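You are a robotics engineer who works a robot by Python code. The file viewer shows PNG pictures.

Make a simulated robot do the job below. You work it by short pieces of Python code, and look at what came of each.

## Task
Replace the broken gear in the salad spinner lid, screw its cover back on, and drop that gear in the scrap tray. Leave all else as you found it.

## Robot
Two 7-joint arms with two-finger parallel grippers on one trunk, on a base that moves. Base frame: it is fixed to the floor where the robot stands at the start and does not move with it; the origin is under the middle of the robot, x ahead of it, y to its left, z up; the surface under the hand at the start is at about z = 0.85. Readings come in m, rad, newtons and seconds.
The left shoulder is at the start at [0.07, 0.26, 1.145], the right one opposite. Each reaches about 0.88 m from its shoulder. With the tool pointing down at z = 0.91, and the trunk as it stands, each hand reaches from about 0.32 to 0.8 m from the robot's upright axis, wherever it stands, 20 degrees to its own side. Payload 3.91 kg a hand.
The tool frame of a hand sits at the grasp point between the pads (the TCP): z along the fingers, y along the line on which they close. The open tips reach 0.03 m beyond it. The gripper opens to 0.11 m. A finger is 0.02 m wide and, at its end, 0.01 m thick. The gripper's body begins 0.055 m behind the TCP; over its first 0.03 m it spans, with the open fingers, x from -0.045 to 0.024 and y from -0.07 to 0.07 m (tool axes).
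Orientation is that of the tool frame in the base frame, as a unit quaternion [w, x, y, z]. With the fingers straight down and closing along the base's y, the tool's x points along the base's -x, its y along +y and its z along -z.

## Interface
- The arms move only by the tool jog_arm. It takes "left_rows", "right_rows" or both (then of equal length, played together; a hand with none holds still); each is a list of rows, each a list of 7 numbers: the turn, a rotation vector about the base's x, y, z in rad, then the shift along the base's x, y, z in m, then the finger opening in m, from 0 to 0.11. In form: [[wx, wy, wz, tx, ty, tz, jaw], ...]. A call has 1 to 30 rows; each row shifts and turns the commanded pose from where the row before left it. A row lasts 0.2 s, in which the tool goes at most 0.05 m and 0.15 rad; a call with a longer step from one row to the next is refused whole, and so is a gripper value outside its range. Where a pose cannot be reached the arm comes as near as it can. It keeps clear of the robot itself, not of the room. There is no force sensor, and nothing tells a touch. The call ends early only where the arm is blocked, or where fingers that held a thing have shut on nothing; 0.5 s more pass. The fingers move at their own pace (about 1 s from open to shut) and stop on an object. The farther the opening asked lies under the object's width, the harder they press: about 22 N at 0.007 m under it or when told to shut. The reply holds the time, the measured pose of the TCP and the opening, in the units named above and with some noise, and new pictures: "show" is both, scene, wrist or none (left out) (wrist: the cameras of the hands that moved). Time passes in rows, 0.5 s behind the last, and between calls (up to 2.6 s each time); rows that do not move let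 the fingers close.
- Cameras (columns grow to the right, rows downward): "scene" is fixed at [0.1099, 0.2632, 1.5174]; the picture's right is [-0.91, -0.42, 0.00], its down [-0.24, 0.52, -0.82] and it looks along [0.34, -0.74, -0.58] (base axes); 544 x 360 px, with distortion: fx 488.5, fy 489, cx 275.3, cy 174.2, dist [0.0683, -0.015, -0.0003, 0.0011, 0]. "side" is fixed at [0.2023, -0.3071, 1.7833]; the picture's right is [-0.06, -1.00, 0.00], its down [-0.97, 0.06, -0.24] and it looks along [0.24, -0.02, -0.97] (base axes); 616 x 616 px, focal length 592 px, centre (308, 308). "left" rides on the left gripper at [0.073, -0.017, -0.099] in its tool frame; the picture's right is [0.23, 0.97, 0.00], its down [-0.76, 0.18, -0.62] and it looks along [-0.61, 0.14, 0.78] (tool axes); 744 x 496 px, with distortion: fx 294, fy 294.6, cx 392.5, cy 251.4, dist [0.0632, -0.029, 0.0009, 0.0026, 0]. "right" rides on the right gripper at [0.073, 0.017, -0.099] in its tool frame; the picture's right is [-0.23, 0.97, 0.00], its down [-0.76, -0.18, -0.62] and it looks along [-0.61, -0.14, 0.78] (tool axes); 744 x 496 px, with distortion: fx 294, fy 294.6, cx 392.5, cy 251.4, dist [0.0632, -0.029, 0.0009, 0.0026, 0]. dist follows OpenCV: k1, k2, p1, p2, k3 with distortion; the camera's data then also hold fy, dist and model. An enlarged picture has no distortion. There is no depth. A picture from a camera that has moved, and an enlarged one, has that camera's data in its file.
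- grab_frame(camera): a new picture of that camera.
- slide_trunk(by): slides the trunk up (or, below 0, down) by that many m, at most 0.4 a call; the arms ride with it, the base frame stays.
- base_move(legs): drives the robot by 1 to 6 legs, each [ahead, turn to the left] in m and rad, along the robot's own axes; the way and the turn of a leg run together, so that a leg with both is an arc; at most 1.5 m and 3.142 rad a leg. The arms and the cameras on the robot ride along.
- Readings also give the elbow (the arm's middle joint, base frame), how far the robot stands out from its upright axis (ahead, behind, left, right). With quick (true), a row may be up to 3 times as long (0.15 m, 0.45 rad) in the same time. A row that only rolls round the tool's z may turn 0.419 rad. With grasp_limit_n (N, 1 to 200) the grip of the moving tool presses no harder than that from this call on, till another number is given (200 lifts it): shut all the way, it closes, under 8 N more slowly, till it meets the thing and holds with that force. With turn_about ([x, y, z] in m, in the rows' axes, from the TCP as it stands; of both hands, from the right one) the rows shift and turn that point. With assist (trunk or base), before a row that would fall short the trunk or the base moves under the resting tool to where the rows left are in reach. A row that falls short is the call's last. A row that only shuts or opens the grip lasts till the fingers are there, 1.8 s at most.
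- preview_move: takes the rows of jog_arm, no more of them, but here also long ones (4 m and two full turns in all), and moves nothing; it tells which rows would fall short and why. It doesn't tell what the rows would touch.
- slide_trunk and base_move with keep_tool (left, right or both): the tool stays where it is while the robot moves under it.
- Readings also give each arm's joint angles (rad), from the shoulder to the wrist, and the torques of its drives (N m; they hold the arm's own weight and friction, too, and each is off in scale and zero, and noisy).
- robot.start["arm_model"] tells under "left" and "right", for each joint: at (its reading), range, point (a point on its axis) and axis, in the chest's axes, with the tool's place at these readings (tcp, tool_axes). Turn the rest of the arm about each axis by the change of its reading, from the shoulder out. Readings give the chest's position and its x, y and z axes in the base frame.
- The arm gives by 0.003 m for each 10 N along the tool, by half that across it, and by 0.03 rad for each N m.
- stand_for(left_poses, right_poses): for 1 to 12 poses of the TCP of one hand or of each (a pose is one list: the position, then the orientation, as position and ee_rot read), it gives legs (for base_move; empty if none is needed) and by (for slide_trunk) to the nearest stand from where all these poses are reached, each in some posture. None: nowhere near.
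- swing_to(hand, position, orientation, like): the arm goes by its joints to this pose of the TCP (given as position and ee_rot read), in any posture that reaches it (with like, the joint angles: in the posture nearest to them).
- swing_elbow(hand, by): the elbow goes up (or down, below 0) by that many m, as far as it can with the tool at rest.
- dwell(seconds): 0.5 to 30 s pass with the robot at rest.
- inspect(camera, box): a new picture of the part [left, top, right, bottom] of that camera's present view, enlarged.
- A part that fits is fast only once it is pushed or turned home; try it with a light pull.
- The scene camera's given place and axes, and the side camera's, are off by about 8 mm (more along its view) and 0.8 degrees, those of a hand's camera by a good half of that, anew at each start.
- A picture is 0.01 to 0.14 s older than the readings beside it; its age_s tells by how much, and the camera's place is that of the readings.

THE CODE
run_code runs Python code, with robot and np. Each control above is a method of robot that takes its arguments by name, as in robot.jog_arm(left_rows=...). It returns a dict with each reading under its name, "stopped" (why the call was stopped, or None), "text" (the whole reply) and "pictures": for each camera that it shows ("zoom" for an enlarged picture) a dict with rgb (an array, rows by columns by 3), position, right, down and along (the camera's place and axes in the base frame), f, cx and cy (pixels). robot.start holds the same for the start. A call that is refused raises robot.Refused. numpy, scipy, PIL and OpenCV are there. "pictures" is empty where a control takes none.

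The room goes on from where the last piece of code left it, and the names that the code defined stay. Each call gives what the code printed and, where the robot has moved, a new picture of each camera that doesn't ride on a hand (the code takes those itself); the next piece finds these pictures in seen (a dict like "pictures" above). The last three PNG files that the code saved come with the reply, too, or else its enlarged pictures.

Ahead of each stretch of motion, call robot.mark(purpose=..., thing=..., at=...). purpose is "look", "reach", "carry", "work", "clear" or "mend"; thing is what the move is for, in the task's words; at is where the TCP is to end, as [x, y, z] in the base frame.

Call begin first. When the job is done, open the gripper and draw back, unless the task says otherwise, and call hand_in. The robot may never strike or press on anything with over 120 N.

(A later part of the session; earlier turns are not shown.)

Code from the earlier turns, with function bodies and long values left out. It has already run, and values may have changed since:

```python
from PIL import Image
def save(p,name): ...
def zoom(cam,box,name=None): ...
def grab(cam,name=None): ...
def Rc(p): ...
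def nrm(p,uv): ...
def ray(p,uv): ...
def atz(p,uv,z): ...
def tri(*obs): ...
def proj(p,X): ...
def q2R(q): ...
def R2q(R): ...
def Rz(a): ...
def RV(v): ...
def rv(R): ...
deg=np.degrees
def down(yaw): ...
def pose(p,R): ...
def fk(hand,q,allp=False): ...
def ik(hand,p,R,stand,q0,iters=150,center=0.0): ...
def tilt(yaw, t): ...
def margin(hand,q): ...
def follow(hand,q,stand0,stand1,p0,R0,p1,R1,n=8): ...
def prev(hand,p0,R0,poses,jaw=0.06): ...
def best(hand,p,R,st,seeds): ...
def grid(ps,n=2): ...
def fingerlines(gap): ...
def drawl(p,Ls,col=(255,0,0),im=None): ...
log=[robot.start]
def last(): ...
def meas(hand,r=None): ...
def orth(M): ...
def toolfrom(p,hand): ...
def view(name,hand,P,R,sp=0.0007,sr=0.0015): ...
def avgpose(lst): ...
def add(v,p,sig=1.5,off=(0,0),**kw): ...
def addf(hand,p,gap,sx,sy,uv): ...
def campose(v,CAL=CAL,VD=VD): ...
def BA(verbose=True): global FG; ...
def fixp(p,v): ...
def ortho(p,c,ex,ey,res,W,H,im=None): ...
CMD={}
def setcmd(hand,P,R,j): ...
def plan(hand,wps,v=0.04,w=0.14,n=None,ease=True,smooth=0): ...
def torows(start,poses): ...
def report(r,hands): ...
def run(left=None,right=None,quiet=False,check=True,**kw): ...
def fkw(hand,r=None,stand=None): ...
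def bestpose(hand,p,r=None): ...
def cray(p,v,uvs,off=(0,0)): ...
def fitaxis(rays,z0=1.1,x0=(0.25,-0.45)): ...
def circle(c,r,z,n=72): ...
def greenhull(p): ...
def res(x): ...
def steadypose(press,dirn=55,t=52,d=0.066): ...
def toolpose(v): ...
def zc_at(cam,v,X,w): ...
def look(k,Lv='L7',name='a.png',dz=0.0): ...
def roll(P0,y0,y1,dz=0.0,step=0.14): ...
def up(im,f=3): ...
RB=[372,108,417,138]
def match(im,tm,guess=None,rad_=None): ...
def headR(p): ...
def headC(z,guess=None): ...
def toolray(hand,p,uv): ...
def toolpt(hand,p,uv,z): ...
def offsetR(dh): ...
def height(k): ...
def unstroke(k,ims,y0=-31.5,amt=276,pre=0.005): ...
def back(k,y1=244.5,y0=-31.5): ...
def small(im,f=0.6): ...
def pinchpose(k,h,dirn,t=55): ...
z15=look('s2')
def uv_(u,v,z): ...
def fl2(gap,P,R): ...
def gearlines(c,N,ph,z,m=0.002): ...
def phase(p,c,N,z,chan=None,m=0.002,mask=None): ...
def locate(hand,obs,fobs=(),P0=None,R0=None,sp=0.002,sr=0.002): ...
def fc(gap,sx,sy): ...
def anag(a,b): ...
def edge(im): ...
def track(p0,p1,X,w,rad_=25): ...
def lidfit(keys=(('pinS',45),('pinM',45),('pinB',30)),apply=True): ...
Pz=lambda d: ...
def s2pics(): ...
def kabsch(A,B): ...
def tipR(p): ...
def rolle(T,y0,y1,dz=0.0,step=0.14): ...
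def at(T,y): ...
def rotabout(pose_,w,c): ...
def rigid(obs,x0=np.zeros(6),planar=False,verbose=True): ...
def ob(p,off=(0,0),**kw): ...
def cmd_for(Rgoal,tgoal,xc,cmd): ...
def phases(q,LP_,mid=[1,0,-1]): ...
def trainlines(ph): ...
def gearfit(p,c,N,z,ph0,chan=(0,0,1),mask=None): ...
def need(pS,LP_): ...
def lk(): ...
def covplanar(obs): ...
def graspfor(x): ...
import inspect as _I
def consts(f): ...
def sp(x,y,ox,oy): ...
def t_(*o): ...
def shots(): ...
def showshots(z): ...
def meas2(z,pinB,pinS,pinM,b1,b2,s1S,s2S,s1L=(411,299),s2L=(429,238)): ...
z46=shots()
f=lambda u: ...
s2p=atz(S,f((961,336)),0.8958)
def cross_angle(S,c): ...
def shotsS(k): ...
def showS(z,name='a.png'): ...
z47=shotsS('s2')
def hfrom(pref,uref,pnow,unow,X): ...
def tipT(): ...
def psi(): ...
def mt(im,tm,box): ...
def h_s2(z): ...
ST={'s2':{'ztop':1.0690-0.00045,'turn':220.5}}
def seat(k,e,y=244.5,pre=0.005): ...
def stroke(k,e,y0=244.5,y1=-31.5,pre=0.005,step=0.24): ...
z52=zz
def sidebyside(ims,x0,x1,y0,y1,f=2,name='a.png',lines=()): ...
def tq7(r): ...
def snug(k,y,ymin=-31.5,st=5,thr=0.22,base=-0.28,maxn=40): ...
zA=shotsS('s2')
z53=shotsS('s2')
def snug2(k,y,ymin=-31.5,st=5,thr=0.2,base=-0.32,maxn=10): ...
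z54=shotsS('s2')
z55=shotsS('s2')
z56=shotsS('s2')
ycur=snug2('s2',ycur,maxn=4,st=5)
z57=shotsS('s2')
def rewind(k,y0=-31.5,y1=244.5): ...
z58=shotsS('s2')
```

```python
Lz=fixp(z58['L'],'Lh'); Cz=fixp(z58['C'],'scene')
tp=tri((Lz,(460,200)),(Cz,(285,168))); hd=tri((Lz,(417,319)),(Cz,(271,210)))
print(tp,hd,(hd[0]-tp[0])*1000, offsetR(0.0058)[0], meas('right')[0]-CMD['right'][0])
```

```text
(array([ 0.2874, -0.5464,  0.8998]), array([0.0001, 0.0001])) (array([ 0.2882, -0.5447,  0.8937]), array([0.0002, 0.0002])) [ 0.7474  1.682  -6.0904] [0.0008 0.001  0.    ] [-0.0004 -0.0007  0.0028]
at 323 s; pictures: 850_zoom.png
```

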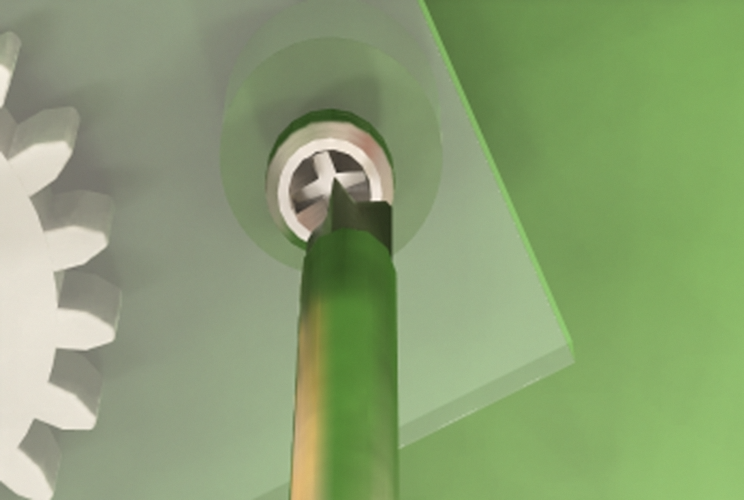

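```python
print([ (round(r_['time'],1),r_.get('chest_position',[0,0,0])[2],r_['right_joint torques'][0],r_['right_joint torques'][3]) for r_ in log[-14:]])
ps,T=seat('s2',np.array([0.0006,0.0010,0]),157,pre=0.0085)
r=run(right=ps+[at(T,154)])
z59=shotsS('s2'); showS(z59); print(h_s2(z59))
```

```text
[(311.3, 0, 19.67, -3.67), (312.2, 0, 20.08, -3.64), (312.7, 0, 18.9, -3.59), (315.1, 0, 16.39, -2.71), (315.7, 0, 15.77, -2.78), (316.2, 0, 16.84, -3.18), (316.8, 0, 16.93, -3.29), (317.5, 0, 18.0, -3.3), (318.1, 0, 18.02, -2.72), (318.8, 0, 17.65, -3.61), (319.4, 0, 17.97, -3.06), (319.9, 0, 17.35, -3.04), (320.5, 0, 17.74, -2.64), (323.2, 0, 19.02, -3.98)]
right t 324.6 pos [ 0.2875 -0.5436  1.0624] dP [ 0.8 -0.3  5.2] dR [-1.9  0.5 -0.3] gap 0.0292 q [2.187, -0.216, -2.384, 1.03, -1.019, 0.984, -0.892] tq [17.15, 3.56, -0.02, -3.87, 0.03, -0.22, -0.28] chest z 1.1451
(np.float64(0.9111540605624517), array([231.5511, 225.9331]), np.float32(0.8403698))
at 325 s; pictures: scene, side, a.png
```

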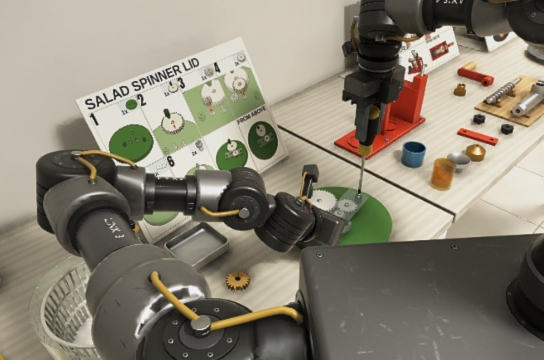

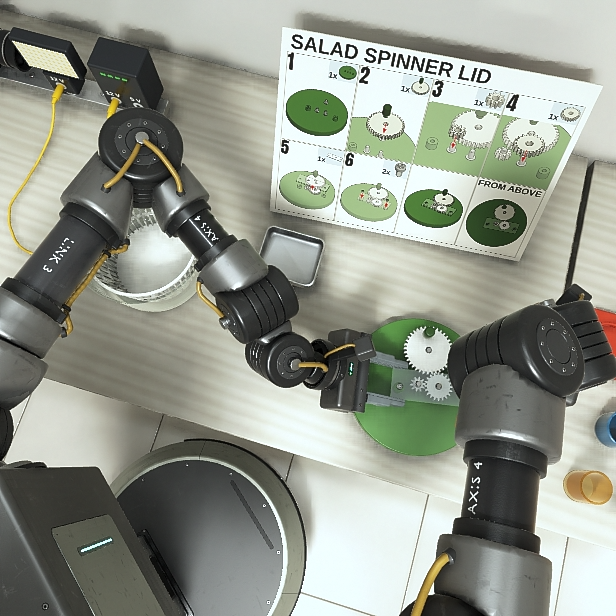

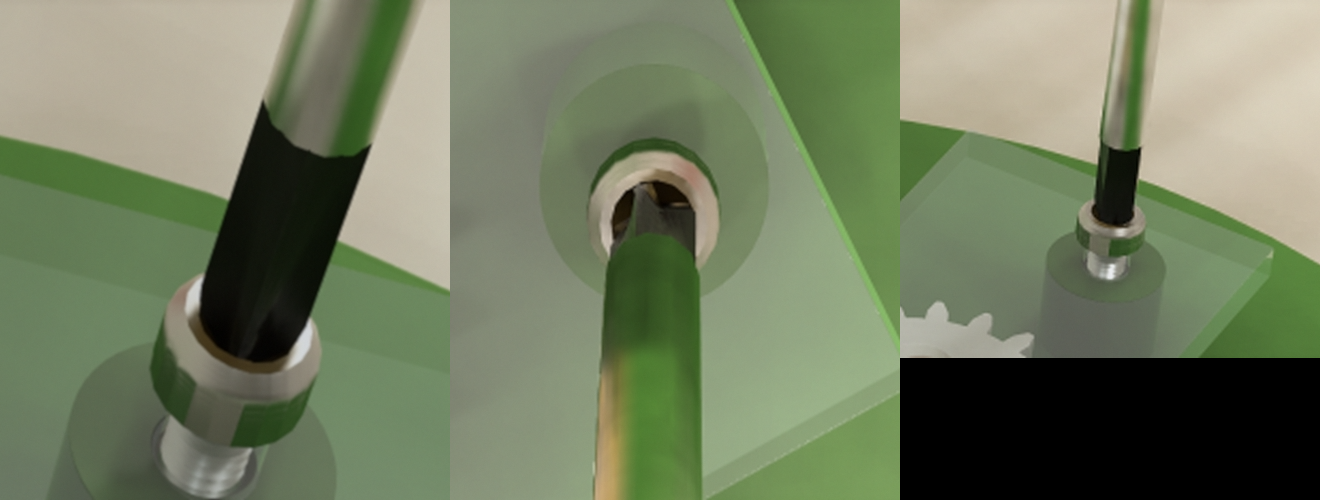

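```python
def silverC(p):
    g=p['rgb'][120:175,272:290].astype(float).max(2).mean(1); d=g[:-3]-g[3:]; return 120+np.argmax(d)+1.5
def snug3(k,y,ymin=-31.5,st=6,thr=0.2,base=-0.31,maxn=10,dz0=0.0,ride=None):
    T=tipT()+[0,0,dz0]; hist=[]; ims=[]
    s0=ride() if ride else 0
    for i in range(maxn):
        if y-st<ymin: break
        y-=st; T=T-[0,0,0.0008*st/360]
        r=run(right=[at(T,y)],quiet=True,check=False)
        ST[k]['turn']+=st
        Pm,Rm=meas('right')
        pr=zoom('right',tuple(RB)); t=np.ravel(tipR(pr))[:2]; ims.append(pr['rgb'][120:320,270:430])
        s=(s0-ride()) if ride else 0
        hist.append((y,tq7(r),r['right_joint torques'][0],r['right_finger_gap'],round(rv(Rm@CMD['right'][1].T)[2]*1000,1),Pm[2],*t,s))
        if tq7(r)-base>thr or abs(r['right_finger_gap']-0.0292)>0.00025 or r['stopped'] or np.abs(t-(349,235)).max()>25 or s>0.55: break
    for h in hist: print(tuple(round(float(v),4) for v in h))
    Image.fromarray(np.hstack(ims[-9:])).save('c.png')
    return y
rideC=lambda: silverC(zc_at('scene','scene',s2p+[0,0,0.002],30))/6.0
print(rideC()*6)
ycur=snug3('s2',154,dz0=-0.0015,ride=rideC,maxn=9)
z60=shotsS('s2'); showS(z60); print(h_s2(z60))
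```

```text
149.5
(148.0, -0.33, 15.32, 0.0292, -0.8, 1.0623, 355.0, 233.0, 0.0)
(142.0, -0.23, 15.67, 0.0292, 1.4, 1.0622, 351.5, 233.0, -0.1667)
(136.0, -0.37, 15.62, 0.0292, -5.3, 1.063, 352.0, 233.0, -0.1667)
(130.0, -0.18, 16.24, 0.0292, -1.0, 1.063, 352.0, 233.0, -0.1667)
(124.0, -0.3, 16.19, 0.0292, -0.9, 1.063, 352.0, 233.0, -0.1667)
(118.0, -0.35, 16.1, 0.0292, -0.1, 1.063, 352.0, 234.0, 0.0)
(112.0, -0.24, 15.89, 0.0292, 3.1, 1.0638, 352.0, 234.0, -0.1667)
(106.0, -0.36, 16.48, 0.0292, 0.1, 1.0638, 352.0, 234.0, -0.1667)
(100.0, -0.31, 15.91, 0.0292, -3.2, 1.0625, 352.0, 234.0, -0.1667)
(np.float64(0.8323528359333672), array([231.8635, 226.4059]), np.float32(0.84113663))
at 330 s; pictures: scene, side, c.png, a.png
```

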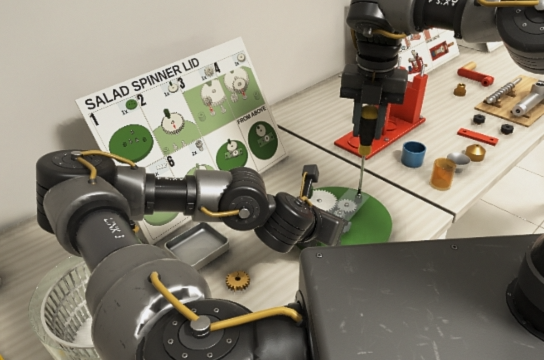

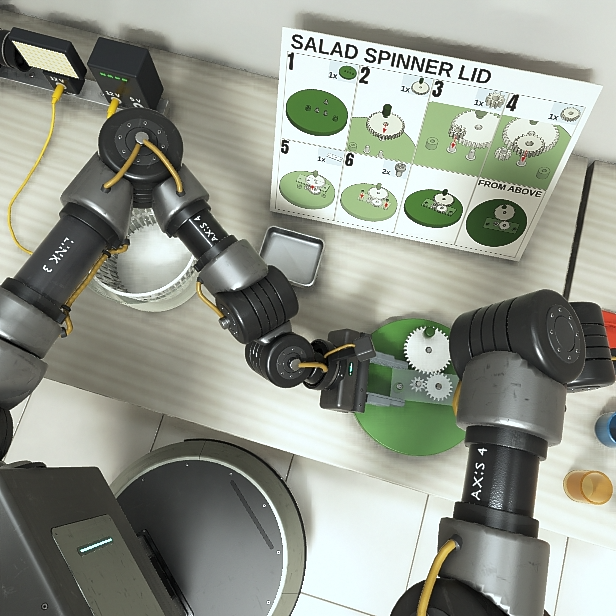

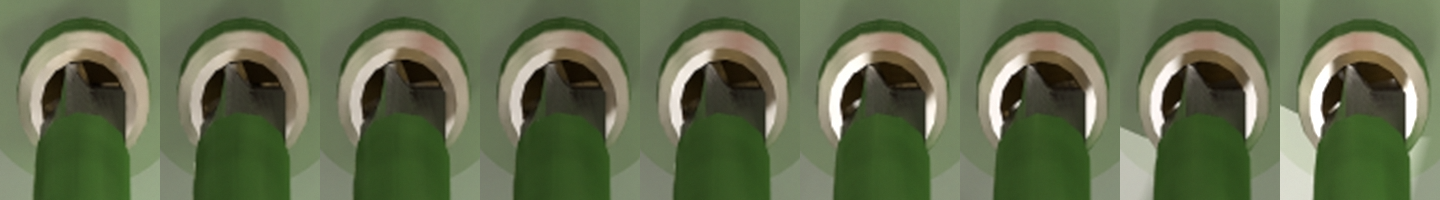

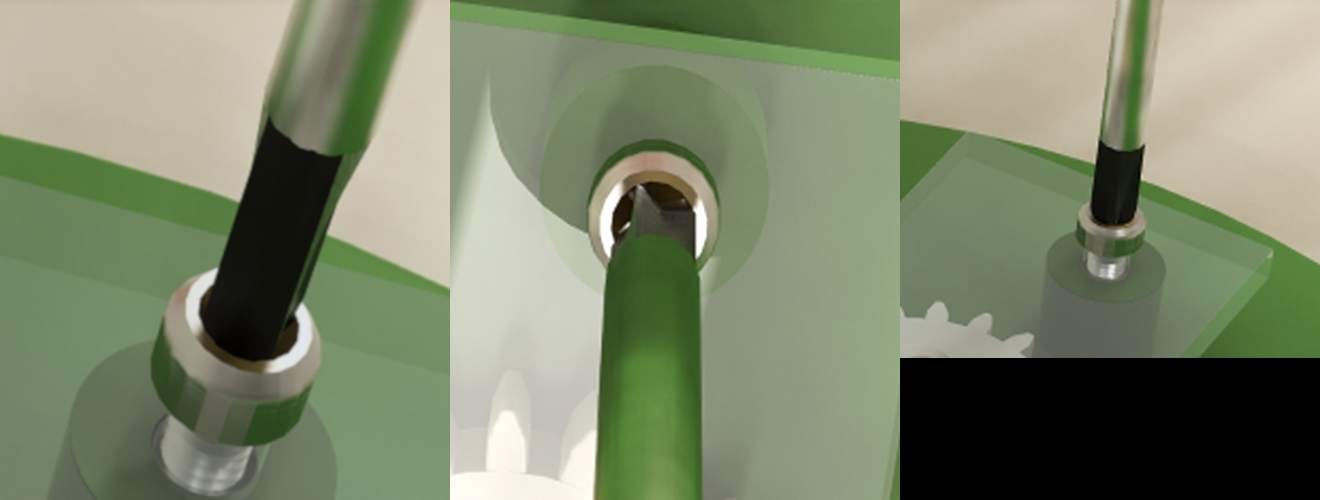

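```python
from scipy.ndimage import gaussian_filter1d
def edge(p,x0,x1,y0,y1,ch=None):
    im=p['rgb'][y0:y1,x0:x1].astype(float).mean(1)
    im=im if ch is None else ch(im)[:,None]
    yy=np.arange(0,len(im)-1,0.02)
    from scipy.interpolate import CubicSpline
    g=np.linalg.norm(CubicSpline(np.arange(len(im)),gaussian_filter1d(im,0.8,axis=0))(yy,1),axis=1)
    return y0+yy[np.argmax(g)]
gch=lambda a:a[:,1]-a[:,2]
for n,p,cx in [('orig',z15['C'],263.5),('z47',z47['C'],273.5),('z52',z52['C'],271.3),('zA',zA['C'],271.3),('z53',z53['C'],271.3),('z54',z54['C'],271.2),('z55',z55['C'],271.2),('z57',z57['C'],271),('z58',z58['C'],271),('z59',z59['C'],271),('z60',z60['C'],271)]:
    c=int(round(cx)); off=-17 if n=='z47' else 0
    bx=258 if n=='orig' else 266
    hb=edge(p,c-3,c+4,250+off,264+off,gch); bf=edge(p,bx-2,bx+10,296,310,gch); ht=edge(p,c-8,c-1,190+off,202+off,gch); sh=edge(p,bx-1,bx+7,274,286)
    print(n,round(hb,2),round(bf,2),round(ht,2),round(sh,2),'bf-hb',round(bf-hb,2),'bf-ht',round(bf-ht,2),'sh-hb',round(sh-hb,2))
```

```text
orig 258.86 303.6 197.8 280.54 bf-hb 44.74 bf-ht 105.8 sh-hb 21.68
z47 238.82 301.88 176.88 277.34 bf-hb 63.06 bf-ht 125.0 sh-hb 38.52
z52 254.28 301.78 200.98 279.06 bf-hb 47.5 bf-ht 100.8 sh-hb 24.78
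zA 255.12 301.78 200.98 279.12 bf-hb 46.66 bf-ht 100.8 sh-hb 24.0
z53 255.5 301.8 192.32 279.12 bf-hb 46.3 bf-ht 109.48 sh-hb 23.62
z54 255.52 301.96 192.2 279.06 bf-hb 46.44 bf-ht 109.76 sh-hb 23.54
z55 255.56 301.68 198.02 278.98 bf-hb 46.12 bf-ht 103.66 sh-hb 23.42
z57 256.76 301.62 197.42 278.78 bf-hb 44.86 bf-ht 104.2 sh-hb 22.02
z58 256.1 301.9 195.68 278.8 bf-hb 45.8 bf-ht 106.22 sh-hb 22.7
z59 256.36 301.82 191.0 278.86 bf-hb 45.46 bf-ht 110.82 sh-hb 22.5
z60 257.16 301.92 191.82 278.2 bf-hb 44.76 bf-ht 110.1 sh-hb 21.04
at 330 s; pictures: none, as the robot has not moved
```

```python
ycur=snug3('s2',ycur,ride=rideC,maxn=9)
z61=shotsS('s2'); showS(z61); print(h_s2(z61),ST)
def depth2(p): return round(edge(p,264,276,296,310,gch)-edge(p,268,275,250,264,gch),2)
print(depth2(z61['C']))
```

```text
(94.0, -0.3, 16.1, 0.0292, -0.5, 1.0622, 354.0, 233.0, 0.0)
(88.0, -0.3, 15.45, 0.0292, 6.6, 1.0621, 354.5, 235.0, 0.0)
(82.0, -0.31, 15.91, 0.0292, -3.3, 1.0621, 354.0, 234.0, 0.0)
(76.0, -0.29, 16.26, 0.0292, -1.0, 1.0621, 354.0, 234.0, 0.0)
(70.0, -0.19, 15.65, 0.0292, 0.9, 1.0623, 354.0, 233.0, 0.0)
(64.0, -0.13, 16.52, 0.0292, 1.9, 1.0623, 353.0, 232.0, 0.0)
(58.0, -0.12, 15.66, 0.0292, -0.0, 1.062, 354.0, 232.0, 0.0)
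(52.0, -0.18, 15.62, 0.0292, 8.1, 1.0619, 352.5, 229.0, 0.0)
(46.0, -0.04, 15.62, 0.0292, 2.7, 1.0619, 352.5, 229.0, 0.0)
(np.float64(0.7383207138006886), array([231.8113, 226.9701]), np.float32(0.83538586)) {'s2': {'ztop': 1.0657, 'turn': 1583}}
44.58
at 335 s; pictures: scene, side, c.png, a.png
```

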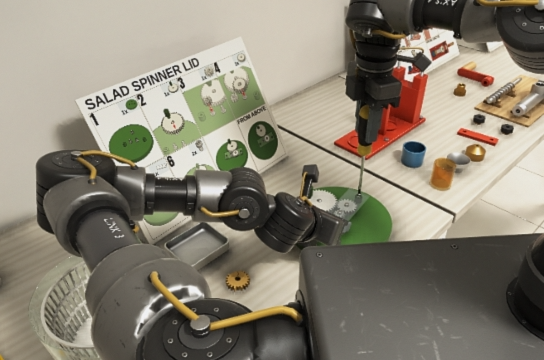

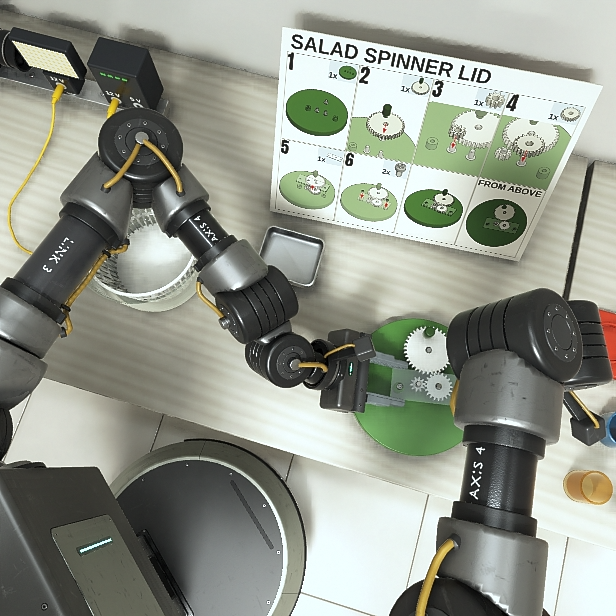

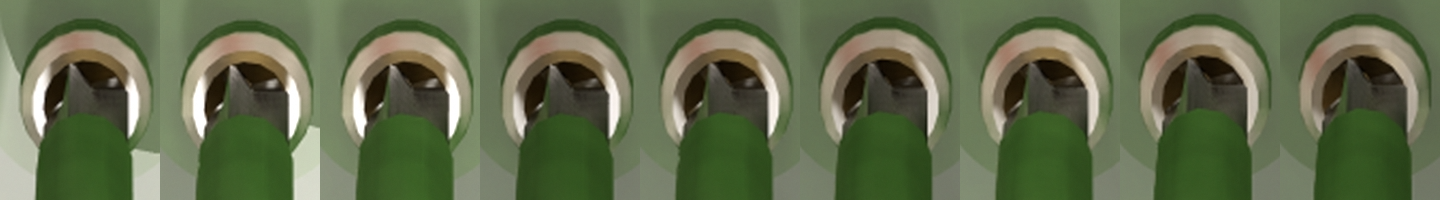

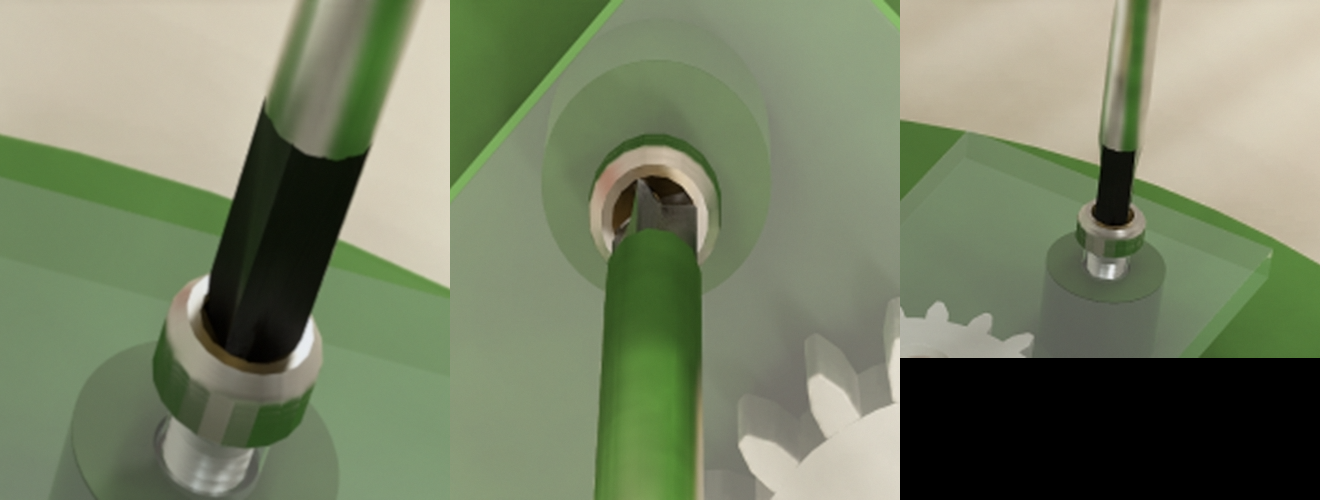

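```python
for r_ in log:
    if 'right_position' in r_ and r_['right_position'][2]<1.075 and r_['right_position'][0]>0.27 and r_['time']<200:
        P_=np.array(r_['right_position']); R_=q2R(r_['right_ee_rot'])
        print(round(r_['time'],1),np.round(deg(np.arctan2(-R_[1,0],-R_[0,0]))),P_,r_['right_joint torques'][0],r_['right_joint torques'][6],r_['right_finger_gap'])
p=zoom('right',(290,90,500,300)); save(p,'a.png')
```

```text
0.0 -0.0 [ 0.3553 -0.524   1.0647] 5.78 -0.36 0.11
26.9 -31.0 [ 0.3138 -0.4523  1.0699] 17.75 -0.29 0.0289
27.9 -32.0 [ 0.3148 -0.4518  1.0635] 16.84 -0.4 0.0289
30.8 58.0 [ 0.3146 -0.4526  1.0622] 17.13 -0.29 0.0289
36.2 -113.0 [ 0.3143 -0.4514  1.0627] 15.76 -0.22 0.029
39.5 -32.0 [ 0.3162 -0.4515  1.0689] 17.2 -0.39 0.029
44.5 -115.0 [ 0.3138 -0.4513  1.0636] 14.59 -0.37 0.029
47.5 -32.0 [ 0.3141 -0.4507  1.07  ] 17.15 -0.39 0.029
52.5 -115.0 [ 0.3134 -0.4519  1.0639] 15.74 -0.29 0.029
55.6 -32.0 [ 0.3138 -0.4509  1.0713] 17.53 -0.43 0.029
60.6 -115.0 [ 0.3146 -0.4517  1.0624] 14.58 -0.35 0.029
63.7 -32.0 [ 0.3148 -0.4503  1.0703] 17.99 -0.43 0.029
68.8 -116.0 [ 0.3147 -0.4508  1.0655] 15.05 -0.26 0.029
72.0 -32.0 [ 0.315  -0.4512  1.072 ] 16.52 -0.35 0.029
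77.3 -115.0 [ 0.314  -0.4508  1.0652] 15.43 -0.32 0.029
78.1 -116.0 [ 0.3148 -0.4507  1.0666] 17.34 -0.33 0.029
79.8 -116.0 [ 0.3152 -0.4512  1.0663] 16.92 -0.29 0.029
81.3 -116.0 [ 0.3153 -0.4512  1.0662] 16.95 -0.3 0.029
87.2 -32.0 [ 0.2825 -0.5429  1.0704] 19.13 -0.3 0.029
92.2 -115.0 [ 0.2797 -0.5435  1.0612] 16.27 -0.38 0.029
95.3 -31.0 [ 0.28   -0.5425  1.0695] 19.85 -0.34 0.029
100.4 -115.0 [ 0.2821 -0.5433  1.0612] 17.27 -0.33 0.029
103.5 -32.0 [ 0.2805 -0.5429  1.0695] 18.53 -0.29 0.029
108.6 -115.0 [ 0.2801 -0.5434  1.0639] 17.98 -0.35 0.029
112.3 -32.0 [ 0.2808 -0.5446  1.0704] 19.07 -0.4 0.029
117.4 -115.0 [ 0.2805 -0.5426  1.0633] 17.22 -0.37 0.029
120.5 -32.0 [ 0.2813 -0.5433  1.0712] 18.86 -0.16 0.029
125.7 -115.0 [ 0.2811 -0.5429  1.0645] 16.61 -0.25 0.029
128.8 -31.0 [ 0.2813 -0.5428  1.072 ] 18.71 -0.33 0.029
133.7 -115.0 [ 0.2792 -0.5447  1.0643] 17.28 -0.23 0.029
134.5 -116.0 [ 0.2802 -0.5438  1.0664] 19.44 -0.27 0.029
135.0 -116.0 [ 0.282  -0.5449  1.069 ] 18.67 -0.34 0.029
137.6 58.0 [ 0.2816 -0.5436  1.0749] 19.2 -0.44 0.029
141.3 -115.0 [ 0.2817 -0.543   1.0648] 18.91 -0.38 0.029
141.8 -116.0 [ 0.2802 -0.5428  1.0662] 19.21 -0.33 0.029
142.3 -116.0 [ 0.2815 -0.5423  1.0685] 18.73 -0.32 0.029
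172.3 122.0 [ 0.2799 -0.5447  1.067 ] 18.69 -0.3 0.0
173.8 123.0 [ 0.2815 -0.5437  1.066 ] 18.69 -0.33 0.0852
180.7 168.0 [ 0.2861 -0.5429  1.067 ] 18.64 -0.29 0.0293
181.4 168.0 [ 0.2871 -0.5451  1.0689] 19.55 -0.38 0.0293
182.8 165.0 [ 0.2863 -0.5431  1.0653] 15.16 -0.38 0.0293
183.9 179.0 [ 0.2863 -0.5434  1.0652] 15.93 -0.94 0.0294
185.3 152.0 [ 0.2869 -0.5439  1.0653] 16.54 -0.27 0.0293
191.1 -62.0 [ 0.2883 -0.5448  1.0667] 17.04 -0.24 0.0293
197.3 166.0 [ 0.2869 -0.545   1.0655] 16.6 -0.32 0.0293
198.0 179.0 [ 0.2868 -0.5447  1.0655] 16.09 -0.33 0.0293
199.1 -169.0 [ 0.2867 -0.545   1.0655] 15.54 -0.34 0.0293
at 335 s; pictures: a.png
```

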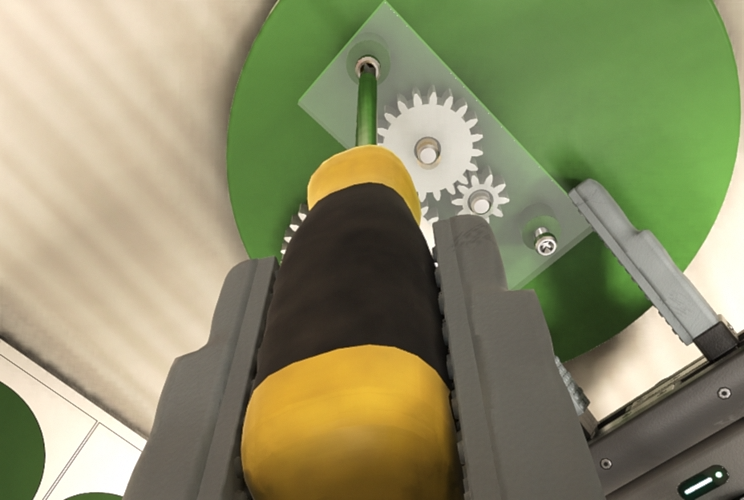

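```python
ycur=snug3('s2',ycur,ride=rideC,maxn=3,thr=0.36,st=6)
z62=shotsS('s2'); showS(z62); print(h_s2(z62),ST,depth2(z62['C']))
```

```text
(40.0, -0.16, 15.94, 0.0292, 4.2, 1.0618, 351.0, 225.0, 0.0)
(34.0, 0.01, 16.09, 0.0292, 5.8, 1.0634, 350.0, 224.0, 0.0)
(28.0, 0.0, 15.75, 0.0288, 2.2, 1.0622, 344.5, 221.0, 0.0)
(np.float64(0.71738572816054), array([231.7678, 227.0957]), np.float32(0.83409846)) {'s2': {'ztop': 1.0657, 'turn': 1601}} 44.3
at 337 s; pictures: scene, side, c.png, a.png
```

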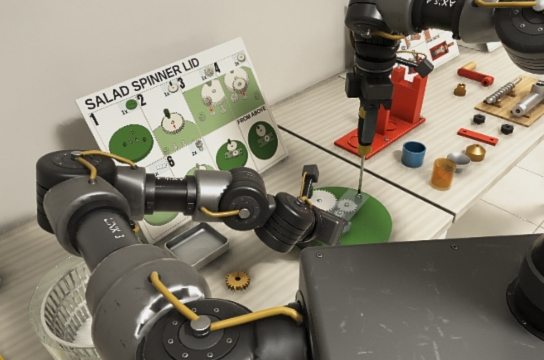

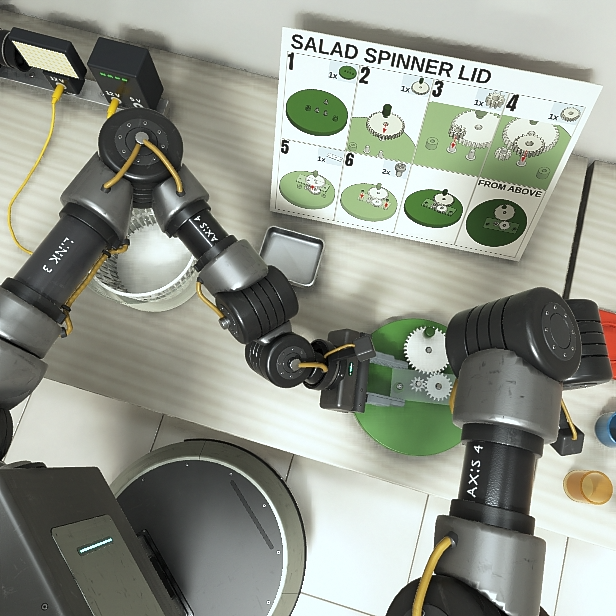

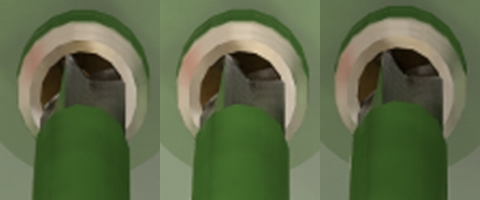

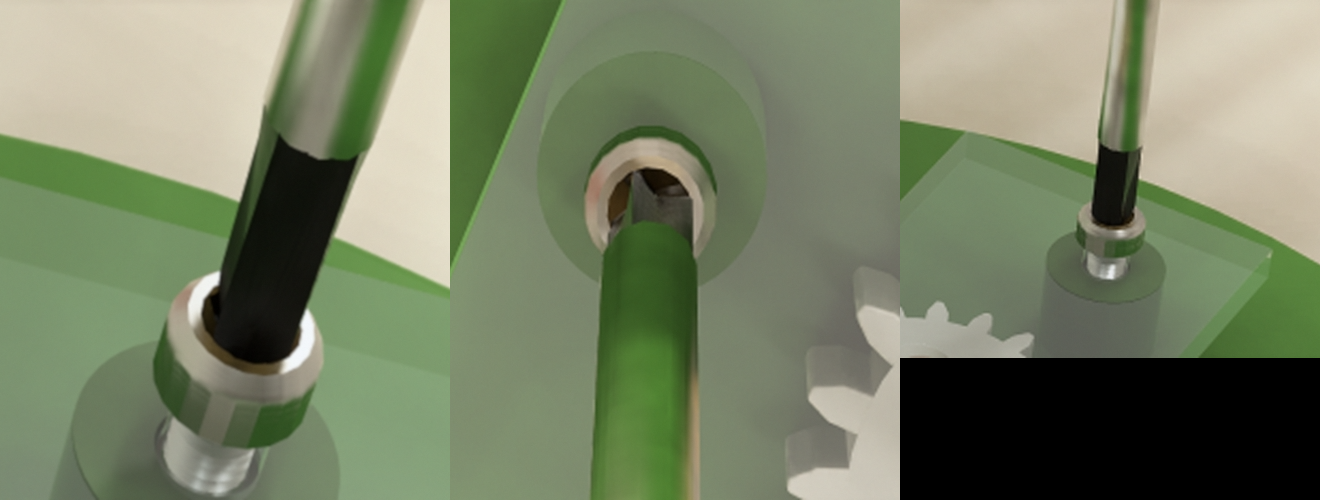

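```python
am=robot.start['arm_model']['right']
try: print([j['range'] for j in am['joints']])
except Exception as ex: print(am)
p=zoom('right',(290,90,500,300)); save(p,'a.png')
b=zoom('left',(370,195,440,242)); 
Image.fromarray(np.hstack([z46['Lb']['rgb'][:,150:600],b['rgb'][:,150:600]])).save('b.png')
s=zoom('side',(380,340,480,440)); S=fixp(s,'side')
Image.fromarray(up(s['rgb'][230:350,60:180],5)).save('c.png')
```

```text
{'at': [-0.07924, 2.12948, 0.17925, 2.03977, -1.36781, 0.52849, 2.16892], 'range': [[-1.15192, 2.96706], [-0.40143, 2.56563], [-2.56563, 2.56563], [0.03491, 2.51327], [-1.46608, 1.46608], [-2.00713, 2.00713], [-3.00197, 3.00197]], 'point': [[0.0698, -0.1875, 0.0001], [0.0698, -0.2598, 0.0002], [0.0746, -0.3561, 0.0602], [0.1165, -0.5777, 0.2024], [0.3327, -0.4913, 0.1777], [0.3547, -0.5237, 0.1108], [0.3547, -0.5237, 0.0558]], 'axis': [[0.0, -1.0, 0.0003], [-0.9969, 0.0, 0.0791], [0.0419, -0.8478, 0.5286], [-0.1118, 0.5218, 0.8457], [0.4862, -0.7135, 0.5045], [0.8264, 0.5631, 0.0001], [0.0003, -0.0002, -1.0]], 'slides': [False, False, False, False, False, False, False], 'tcp': [0.3548, -0.5237, -0.0792], 'tool_axes': [[-1.0, 0.0, -0.0003], [0.0, 1.0, -0.0002], [0.0003, -0.0002, -1.0]]}
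at 337 s; pictures: a.png, b.png, c.png
```

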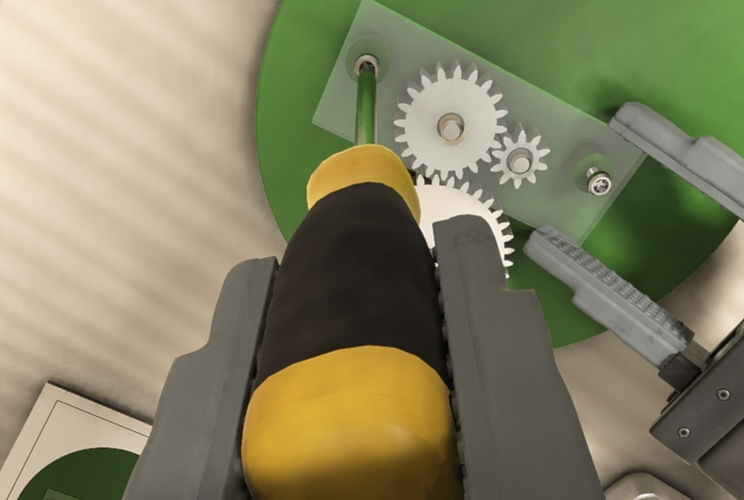

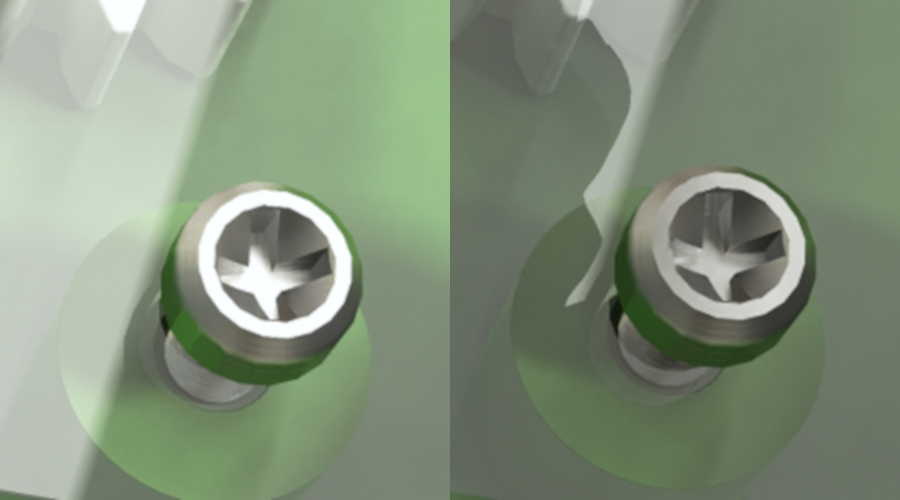

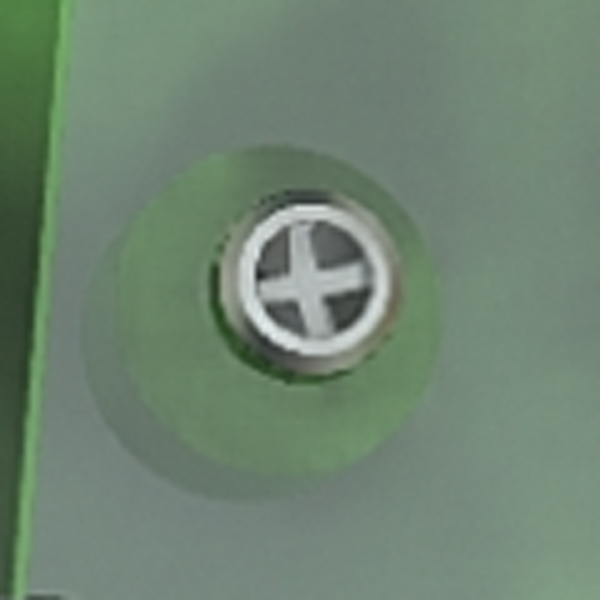

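```python
s1p=atz(S,sp(315,280,60,230),0.8960); print(s1p,cross_angle(S,s1p-[0,0,0.002]))
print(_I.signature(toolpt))
T=tipT()
robot.mark(purpose='reach',thing='cover screw (near)',at=[float(s1p[0]),float(s1p[1]),1.066])
ps=[at(T,31),at(np.r_[T[:2],1.060],33),at(np.r_[T[:2],1.066],33),at(np.r_[T[:2],1.074],33)]
Tn=np.array([s1p[0],s1p[1],1.0705])
n=13
for i in range(1,n+1):
    u=i/n; w=0.5-0.5*np.cos(np.pi*u)
    X=np.r_[T[:2]+(Tn[:2]-T[:2])*w,1.074+0.008*np.sin(np.pi*u)]
    ps.append(at(X,33+(261.5-33)*u))
ps+=[at(Tn+[0,0,0.0015],261.5),at(Tn,261.5)]
r=run(right=ps,quick=True)
z63=shotsS('s1'); showS(z63); print(offsetR(0.0035))
```

```text
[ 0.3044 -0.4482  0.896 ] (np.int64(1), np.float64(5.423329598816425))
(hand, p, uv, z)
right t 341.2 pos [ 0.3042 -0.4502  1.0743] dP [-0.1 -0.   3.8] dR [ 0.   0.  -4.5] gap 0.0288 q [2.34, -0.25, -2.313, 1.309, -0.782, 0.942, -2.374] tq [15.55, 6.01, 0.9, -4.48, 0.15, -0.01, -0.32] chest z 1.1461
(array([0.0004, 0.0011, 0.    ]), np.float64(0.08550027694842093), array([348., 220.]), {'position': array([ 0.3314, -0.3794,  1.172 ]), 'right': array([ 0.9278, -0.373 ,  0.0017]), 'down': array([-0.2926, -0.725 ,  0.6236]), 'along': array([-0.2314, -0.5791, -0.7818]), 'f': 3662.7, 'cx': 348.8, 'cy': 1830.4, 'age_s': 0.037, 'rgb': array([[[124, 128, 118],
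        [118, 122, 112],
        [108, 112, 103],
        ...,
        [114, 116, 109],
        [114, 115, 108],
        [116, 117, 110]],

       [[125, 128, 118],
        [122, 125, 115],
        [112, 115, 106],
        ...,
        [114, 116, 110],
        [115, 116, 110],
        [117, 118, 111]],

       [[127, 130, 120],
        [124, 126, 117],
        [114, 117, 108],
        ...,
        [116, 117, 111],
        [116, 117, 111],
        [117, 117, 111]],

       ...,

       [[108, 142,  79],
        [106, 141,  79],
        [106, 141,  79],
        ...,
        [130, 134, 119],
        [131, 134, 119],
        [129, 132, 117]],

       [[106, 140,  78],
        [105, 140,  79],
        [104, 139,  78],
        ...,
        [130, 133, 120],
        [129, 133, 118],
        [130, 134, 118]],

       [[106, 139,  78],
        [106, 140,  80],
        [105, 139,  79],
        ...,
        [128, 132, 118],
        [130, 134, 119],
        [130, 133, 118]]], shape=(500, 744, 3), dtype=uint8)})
at 341 s; pictures: scene, side, a.png
```

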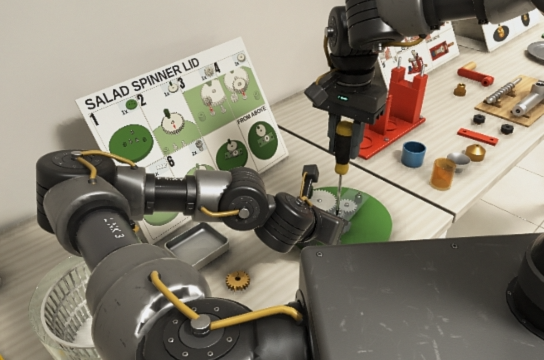

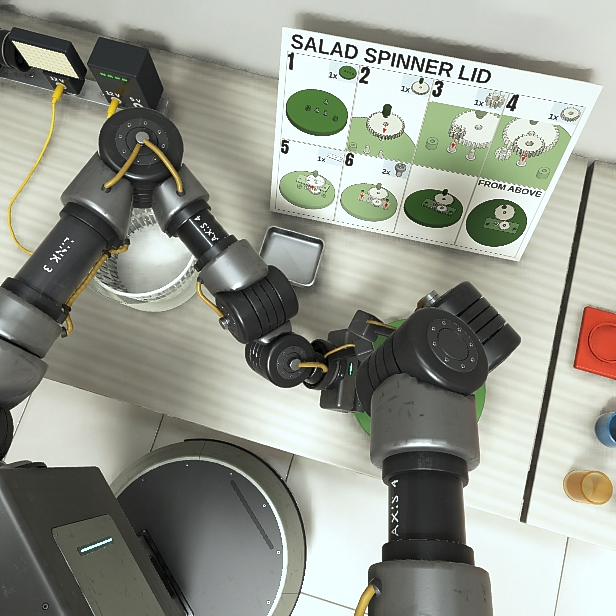

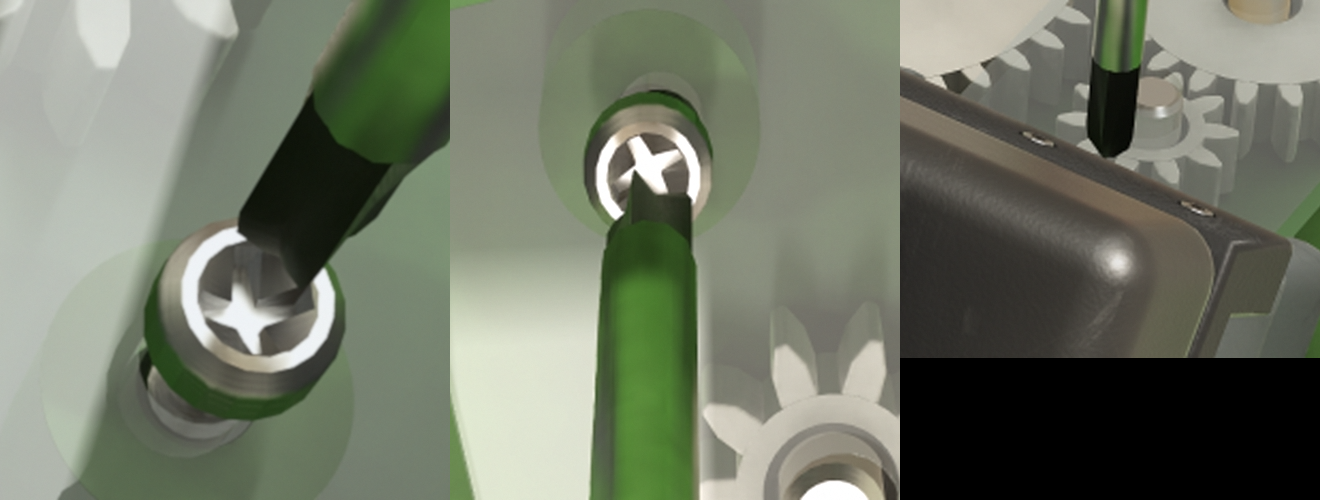

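```python
P,Rr,_=CMD['right']; setcmd('right',P+[0,0,0.0035],Rr,0.0)
ECC=np.array([0.0027,0.0,0.0])
ST['s1']={'ztop':1.0690,'turn':0.0}
robot.mark(purpose='work',thing='cover screw (near)',at=[float(s1p[0]),float(s1p[1]),1.062])
ps,T=seat('s1',np.array([0.0003,0.0005,0]),267.5,pre=0.006)
r=run(right=ps)
z64=shotsS('s1'); showS(z64); print(tipT())
```

```text
right t 342.5 pos [ 0.3047 -0.4493  1.066 ] dP [-0.2  0.4  3. ] dR [-5.6  3.  -4.4] gap 0.0288 q [2.337, -0.258, -2.332, 1.323, -0.742, 0.93, -2.449] tq [14.43, 5.85, 0.79, -3.02, 0.49, -0.13, -0.28] chest z 1.1461
[ 0.305 -0.447  1.063]
at 343 s; pictures: scene, side, a.png
```

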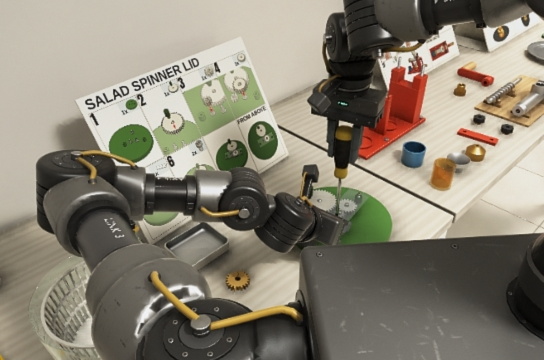

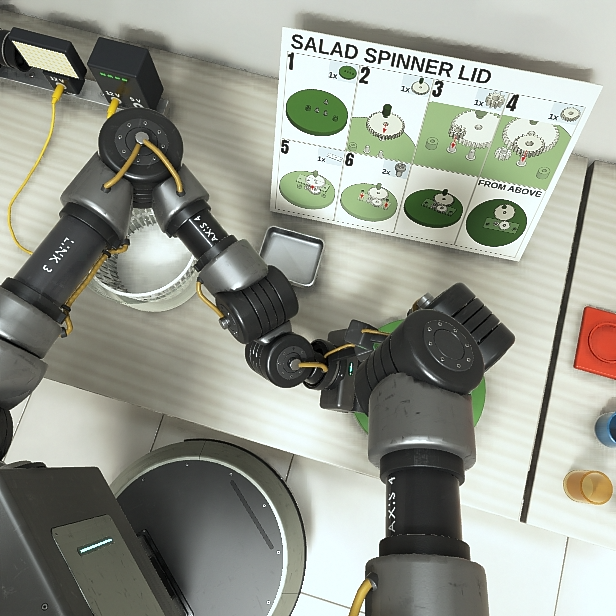

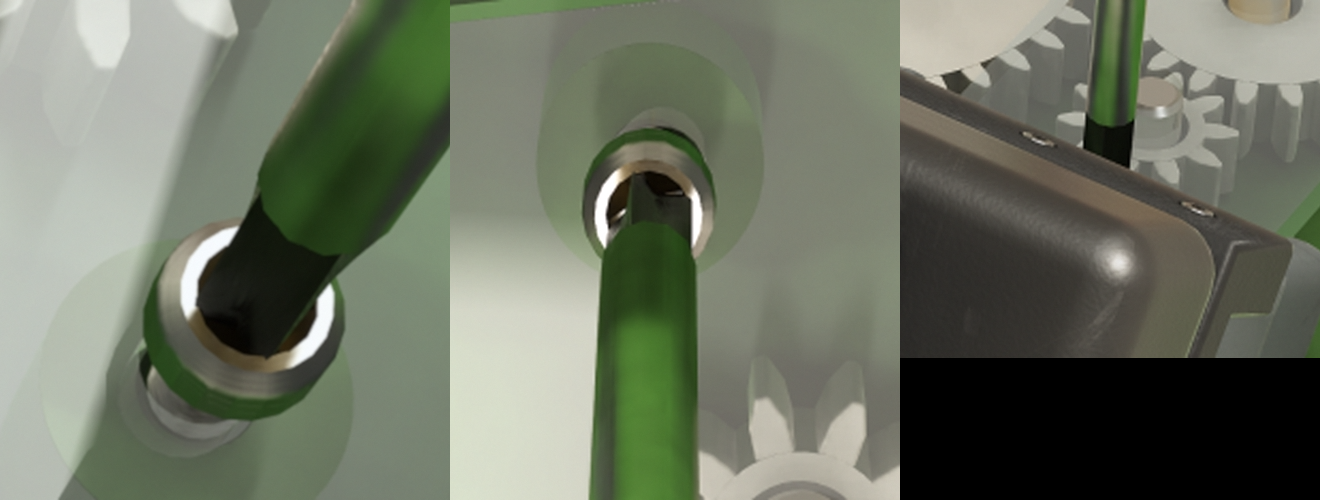

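```python
T=tipT()
r=run(right=[at(T,265.5)]+rolle(T+[-0.0002,-0.0004,0],265.5,-8.5,-0.0007,step=0.24),quick=True)
ST['s1']['ztop']-=0.0006; ST['s1']['turn']+=272
z65=shotsS('s1'); showS(z65)
def silver1(p):
    g=p['rgb'][100:156,262:280].astype(float).max(2).mean(1); d=g[:-3]-g[3:]; return 100+np.argmax(d)+1.5
print(silver1(z64['C']),silver1(z65['C']))
```

```text
right t 347.3 pos [ 0.3061 -0.448   1.0666] dP [-1.3 -0.2  4.3] dR [-4.   0.3  0.2] gap 0.0288 q [2.18, -0.218, -2.028, 1.183, -1.248, 0.768, 2.061] tq [15.36, 4.77, 2.08, -2.51, 0.17, 0.09, -0.33] chest z 1.1448
125.5 129.5
at 347 s; pictures: scene, side, a.png
```

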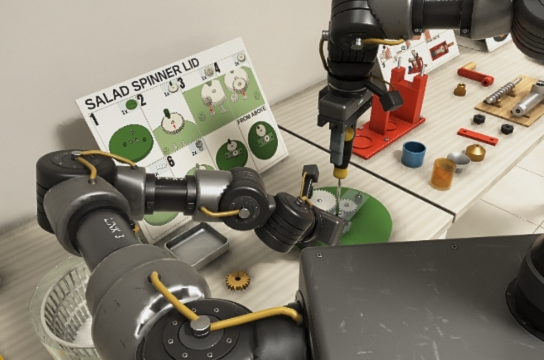

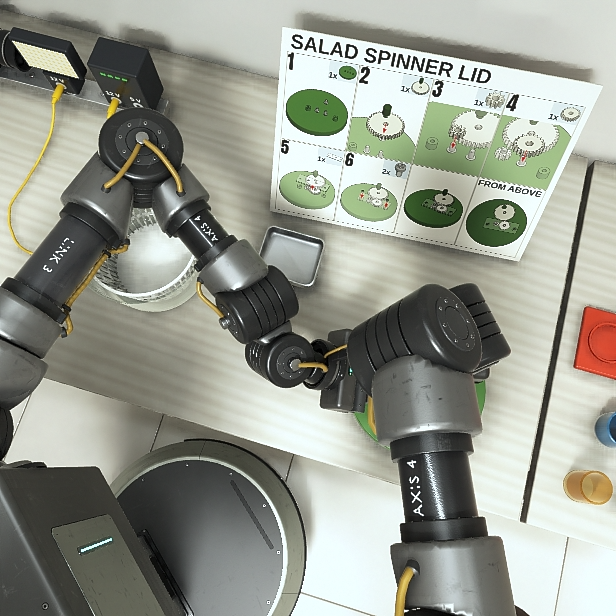

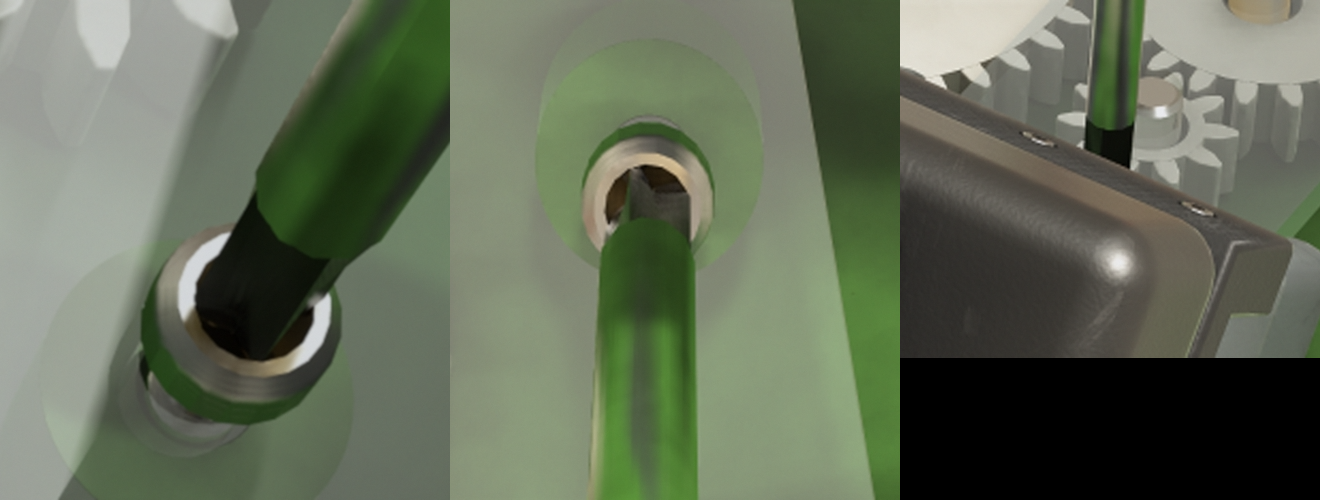

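```python
def rewind(k,y0,y1):
    T=tipT(); z0=T[2]; T[2]=ST[k]['ztop']+0.003
    ps=[at(np.r_[T[:2],(z0+T[2])/2],y0),at(T,y0)]+rolle(T,y0,y1,0.0,step=0.40)
    r=run(right=ps,quick=True,quiet=True)
    Pm,_=meas('right'); P,Rr,_=CMD['right']; dz=Pm[2]-P[2]
    if dz>0.0008: setcmd('right',P+[0,0,dz*0.8],Rr,0.0)
    e,s,t=offsetR(Pm[2]-ST[k]['ztop'])[:3]
    print('rewind: T',np.round(T,4),'dz %.1f'%(dz*1000),'e',np.round(e*1000,2),'sc %.3f'%s,'tip',t,'q7',r['right_joint angles'][6],'tq',r['right_joint torques'][0],tq7(r),r['stopped'])
    assert s>0.05
    return e
sp_=129.5
for i in range(4):
    e=rewind('s1',-8.5,267.5)
    r=stroke('s1',e*0.7,267.5,-8.5,pre=0.006)
    zz=shotsS('s1'); s_=silver1(zz['C']); print(s_,tipR(zz['R']))
    if abs(s_-sp_-3.7)>2.4 or abs(tq7(r)+0.3)>0.2: break
    sp_=s_
z66=zz; showS(z66)
```

```text
rewind: T [ 0.3048 -0.4474  1.0714] dz 1.7 e [-0.59  0.68  0.  ] sc 0.082 tip [345.5 218. ] q7 -2.478 tq 16.77 -0.2 None
stroke: turn 542.0 dP [-0.2 -0.5  2.7] dR [-0.3 -4.  -1.8] tq [14.38, 4.03, 0.65, -2.17, 0.13, 0.45, -0.29] gap 0.0288 0.0452 None
133.5 [348.5 216. ]
rewind: T [ 0.3044 -0.4469  1.0708] dz 0.1 e [-0.16 -0.74  0.  ] sc 0.086 tip [345. 215.] q7 -2.473 tq 16.95 -0.24 None
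stroke: turn 812.0 dP [0.1 1.5 2.6] dR [-2.3 -3.8 -1.8] tq [15.22, 5.1, 0.95, -2.56, -0.39, -0.04, -0.36] gap 0.0288 0.0452 None
137.5 [348.5 218. ]
rewind: T [ 0.3042 -0.4474  1.0702] dz 1.0 e [-0.09  0.92  0.  ] sc 0.083 tip [347.5 224. ] q7 -2.478 tq 16.87 -0.31 None
stroke: turn 1082.0 dP [-0.7 -1.   2.1] dR [ 1.4 -8.1 -5.8] tq [15.23, 5.08, 1.46, -2.58, -0.08, 0.21, -0.27] gap 0.0288 0.0452 None
140.5 [346.5 217. ]
rewind: T [ 0.3042 -0.4468  1.0696] dz 2.1 e [ 0.51 -1.22  0.  ] sc 0.082 tip [343.5 216. ] q7 -2.482 tq 16.47 -0.33 None
stroke: turn 1352.0 dP [-1.2 -0.5  3.1] dR [ 1.6 -6.1 -1.8] tq [14.58, 3.9, 0.82, -2.07, 0.15, -0.23, -0.24] gap 0.0288 0.0452 None
144.5 [348.5 220. ]
at 383 s; pictures: scene, side, a.png
```

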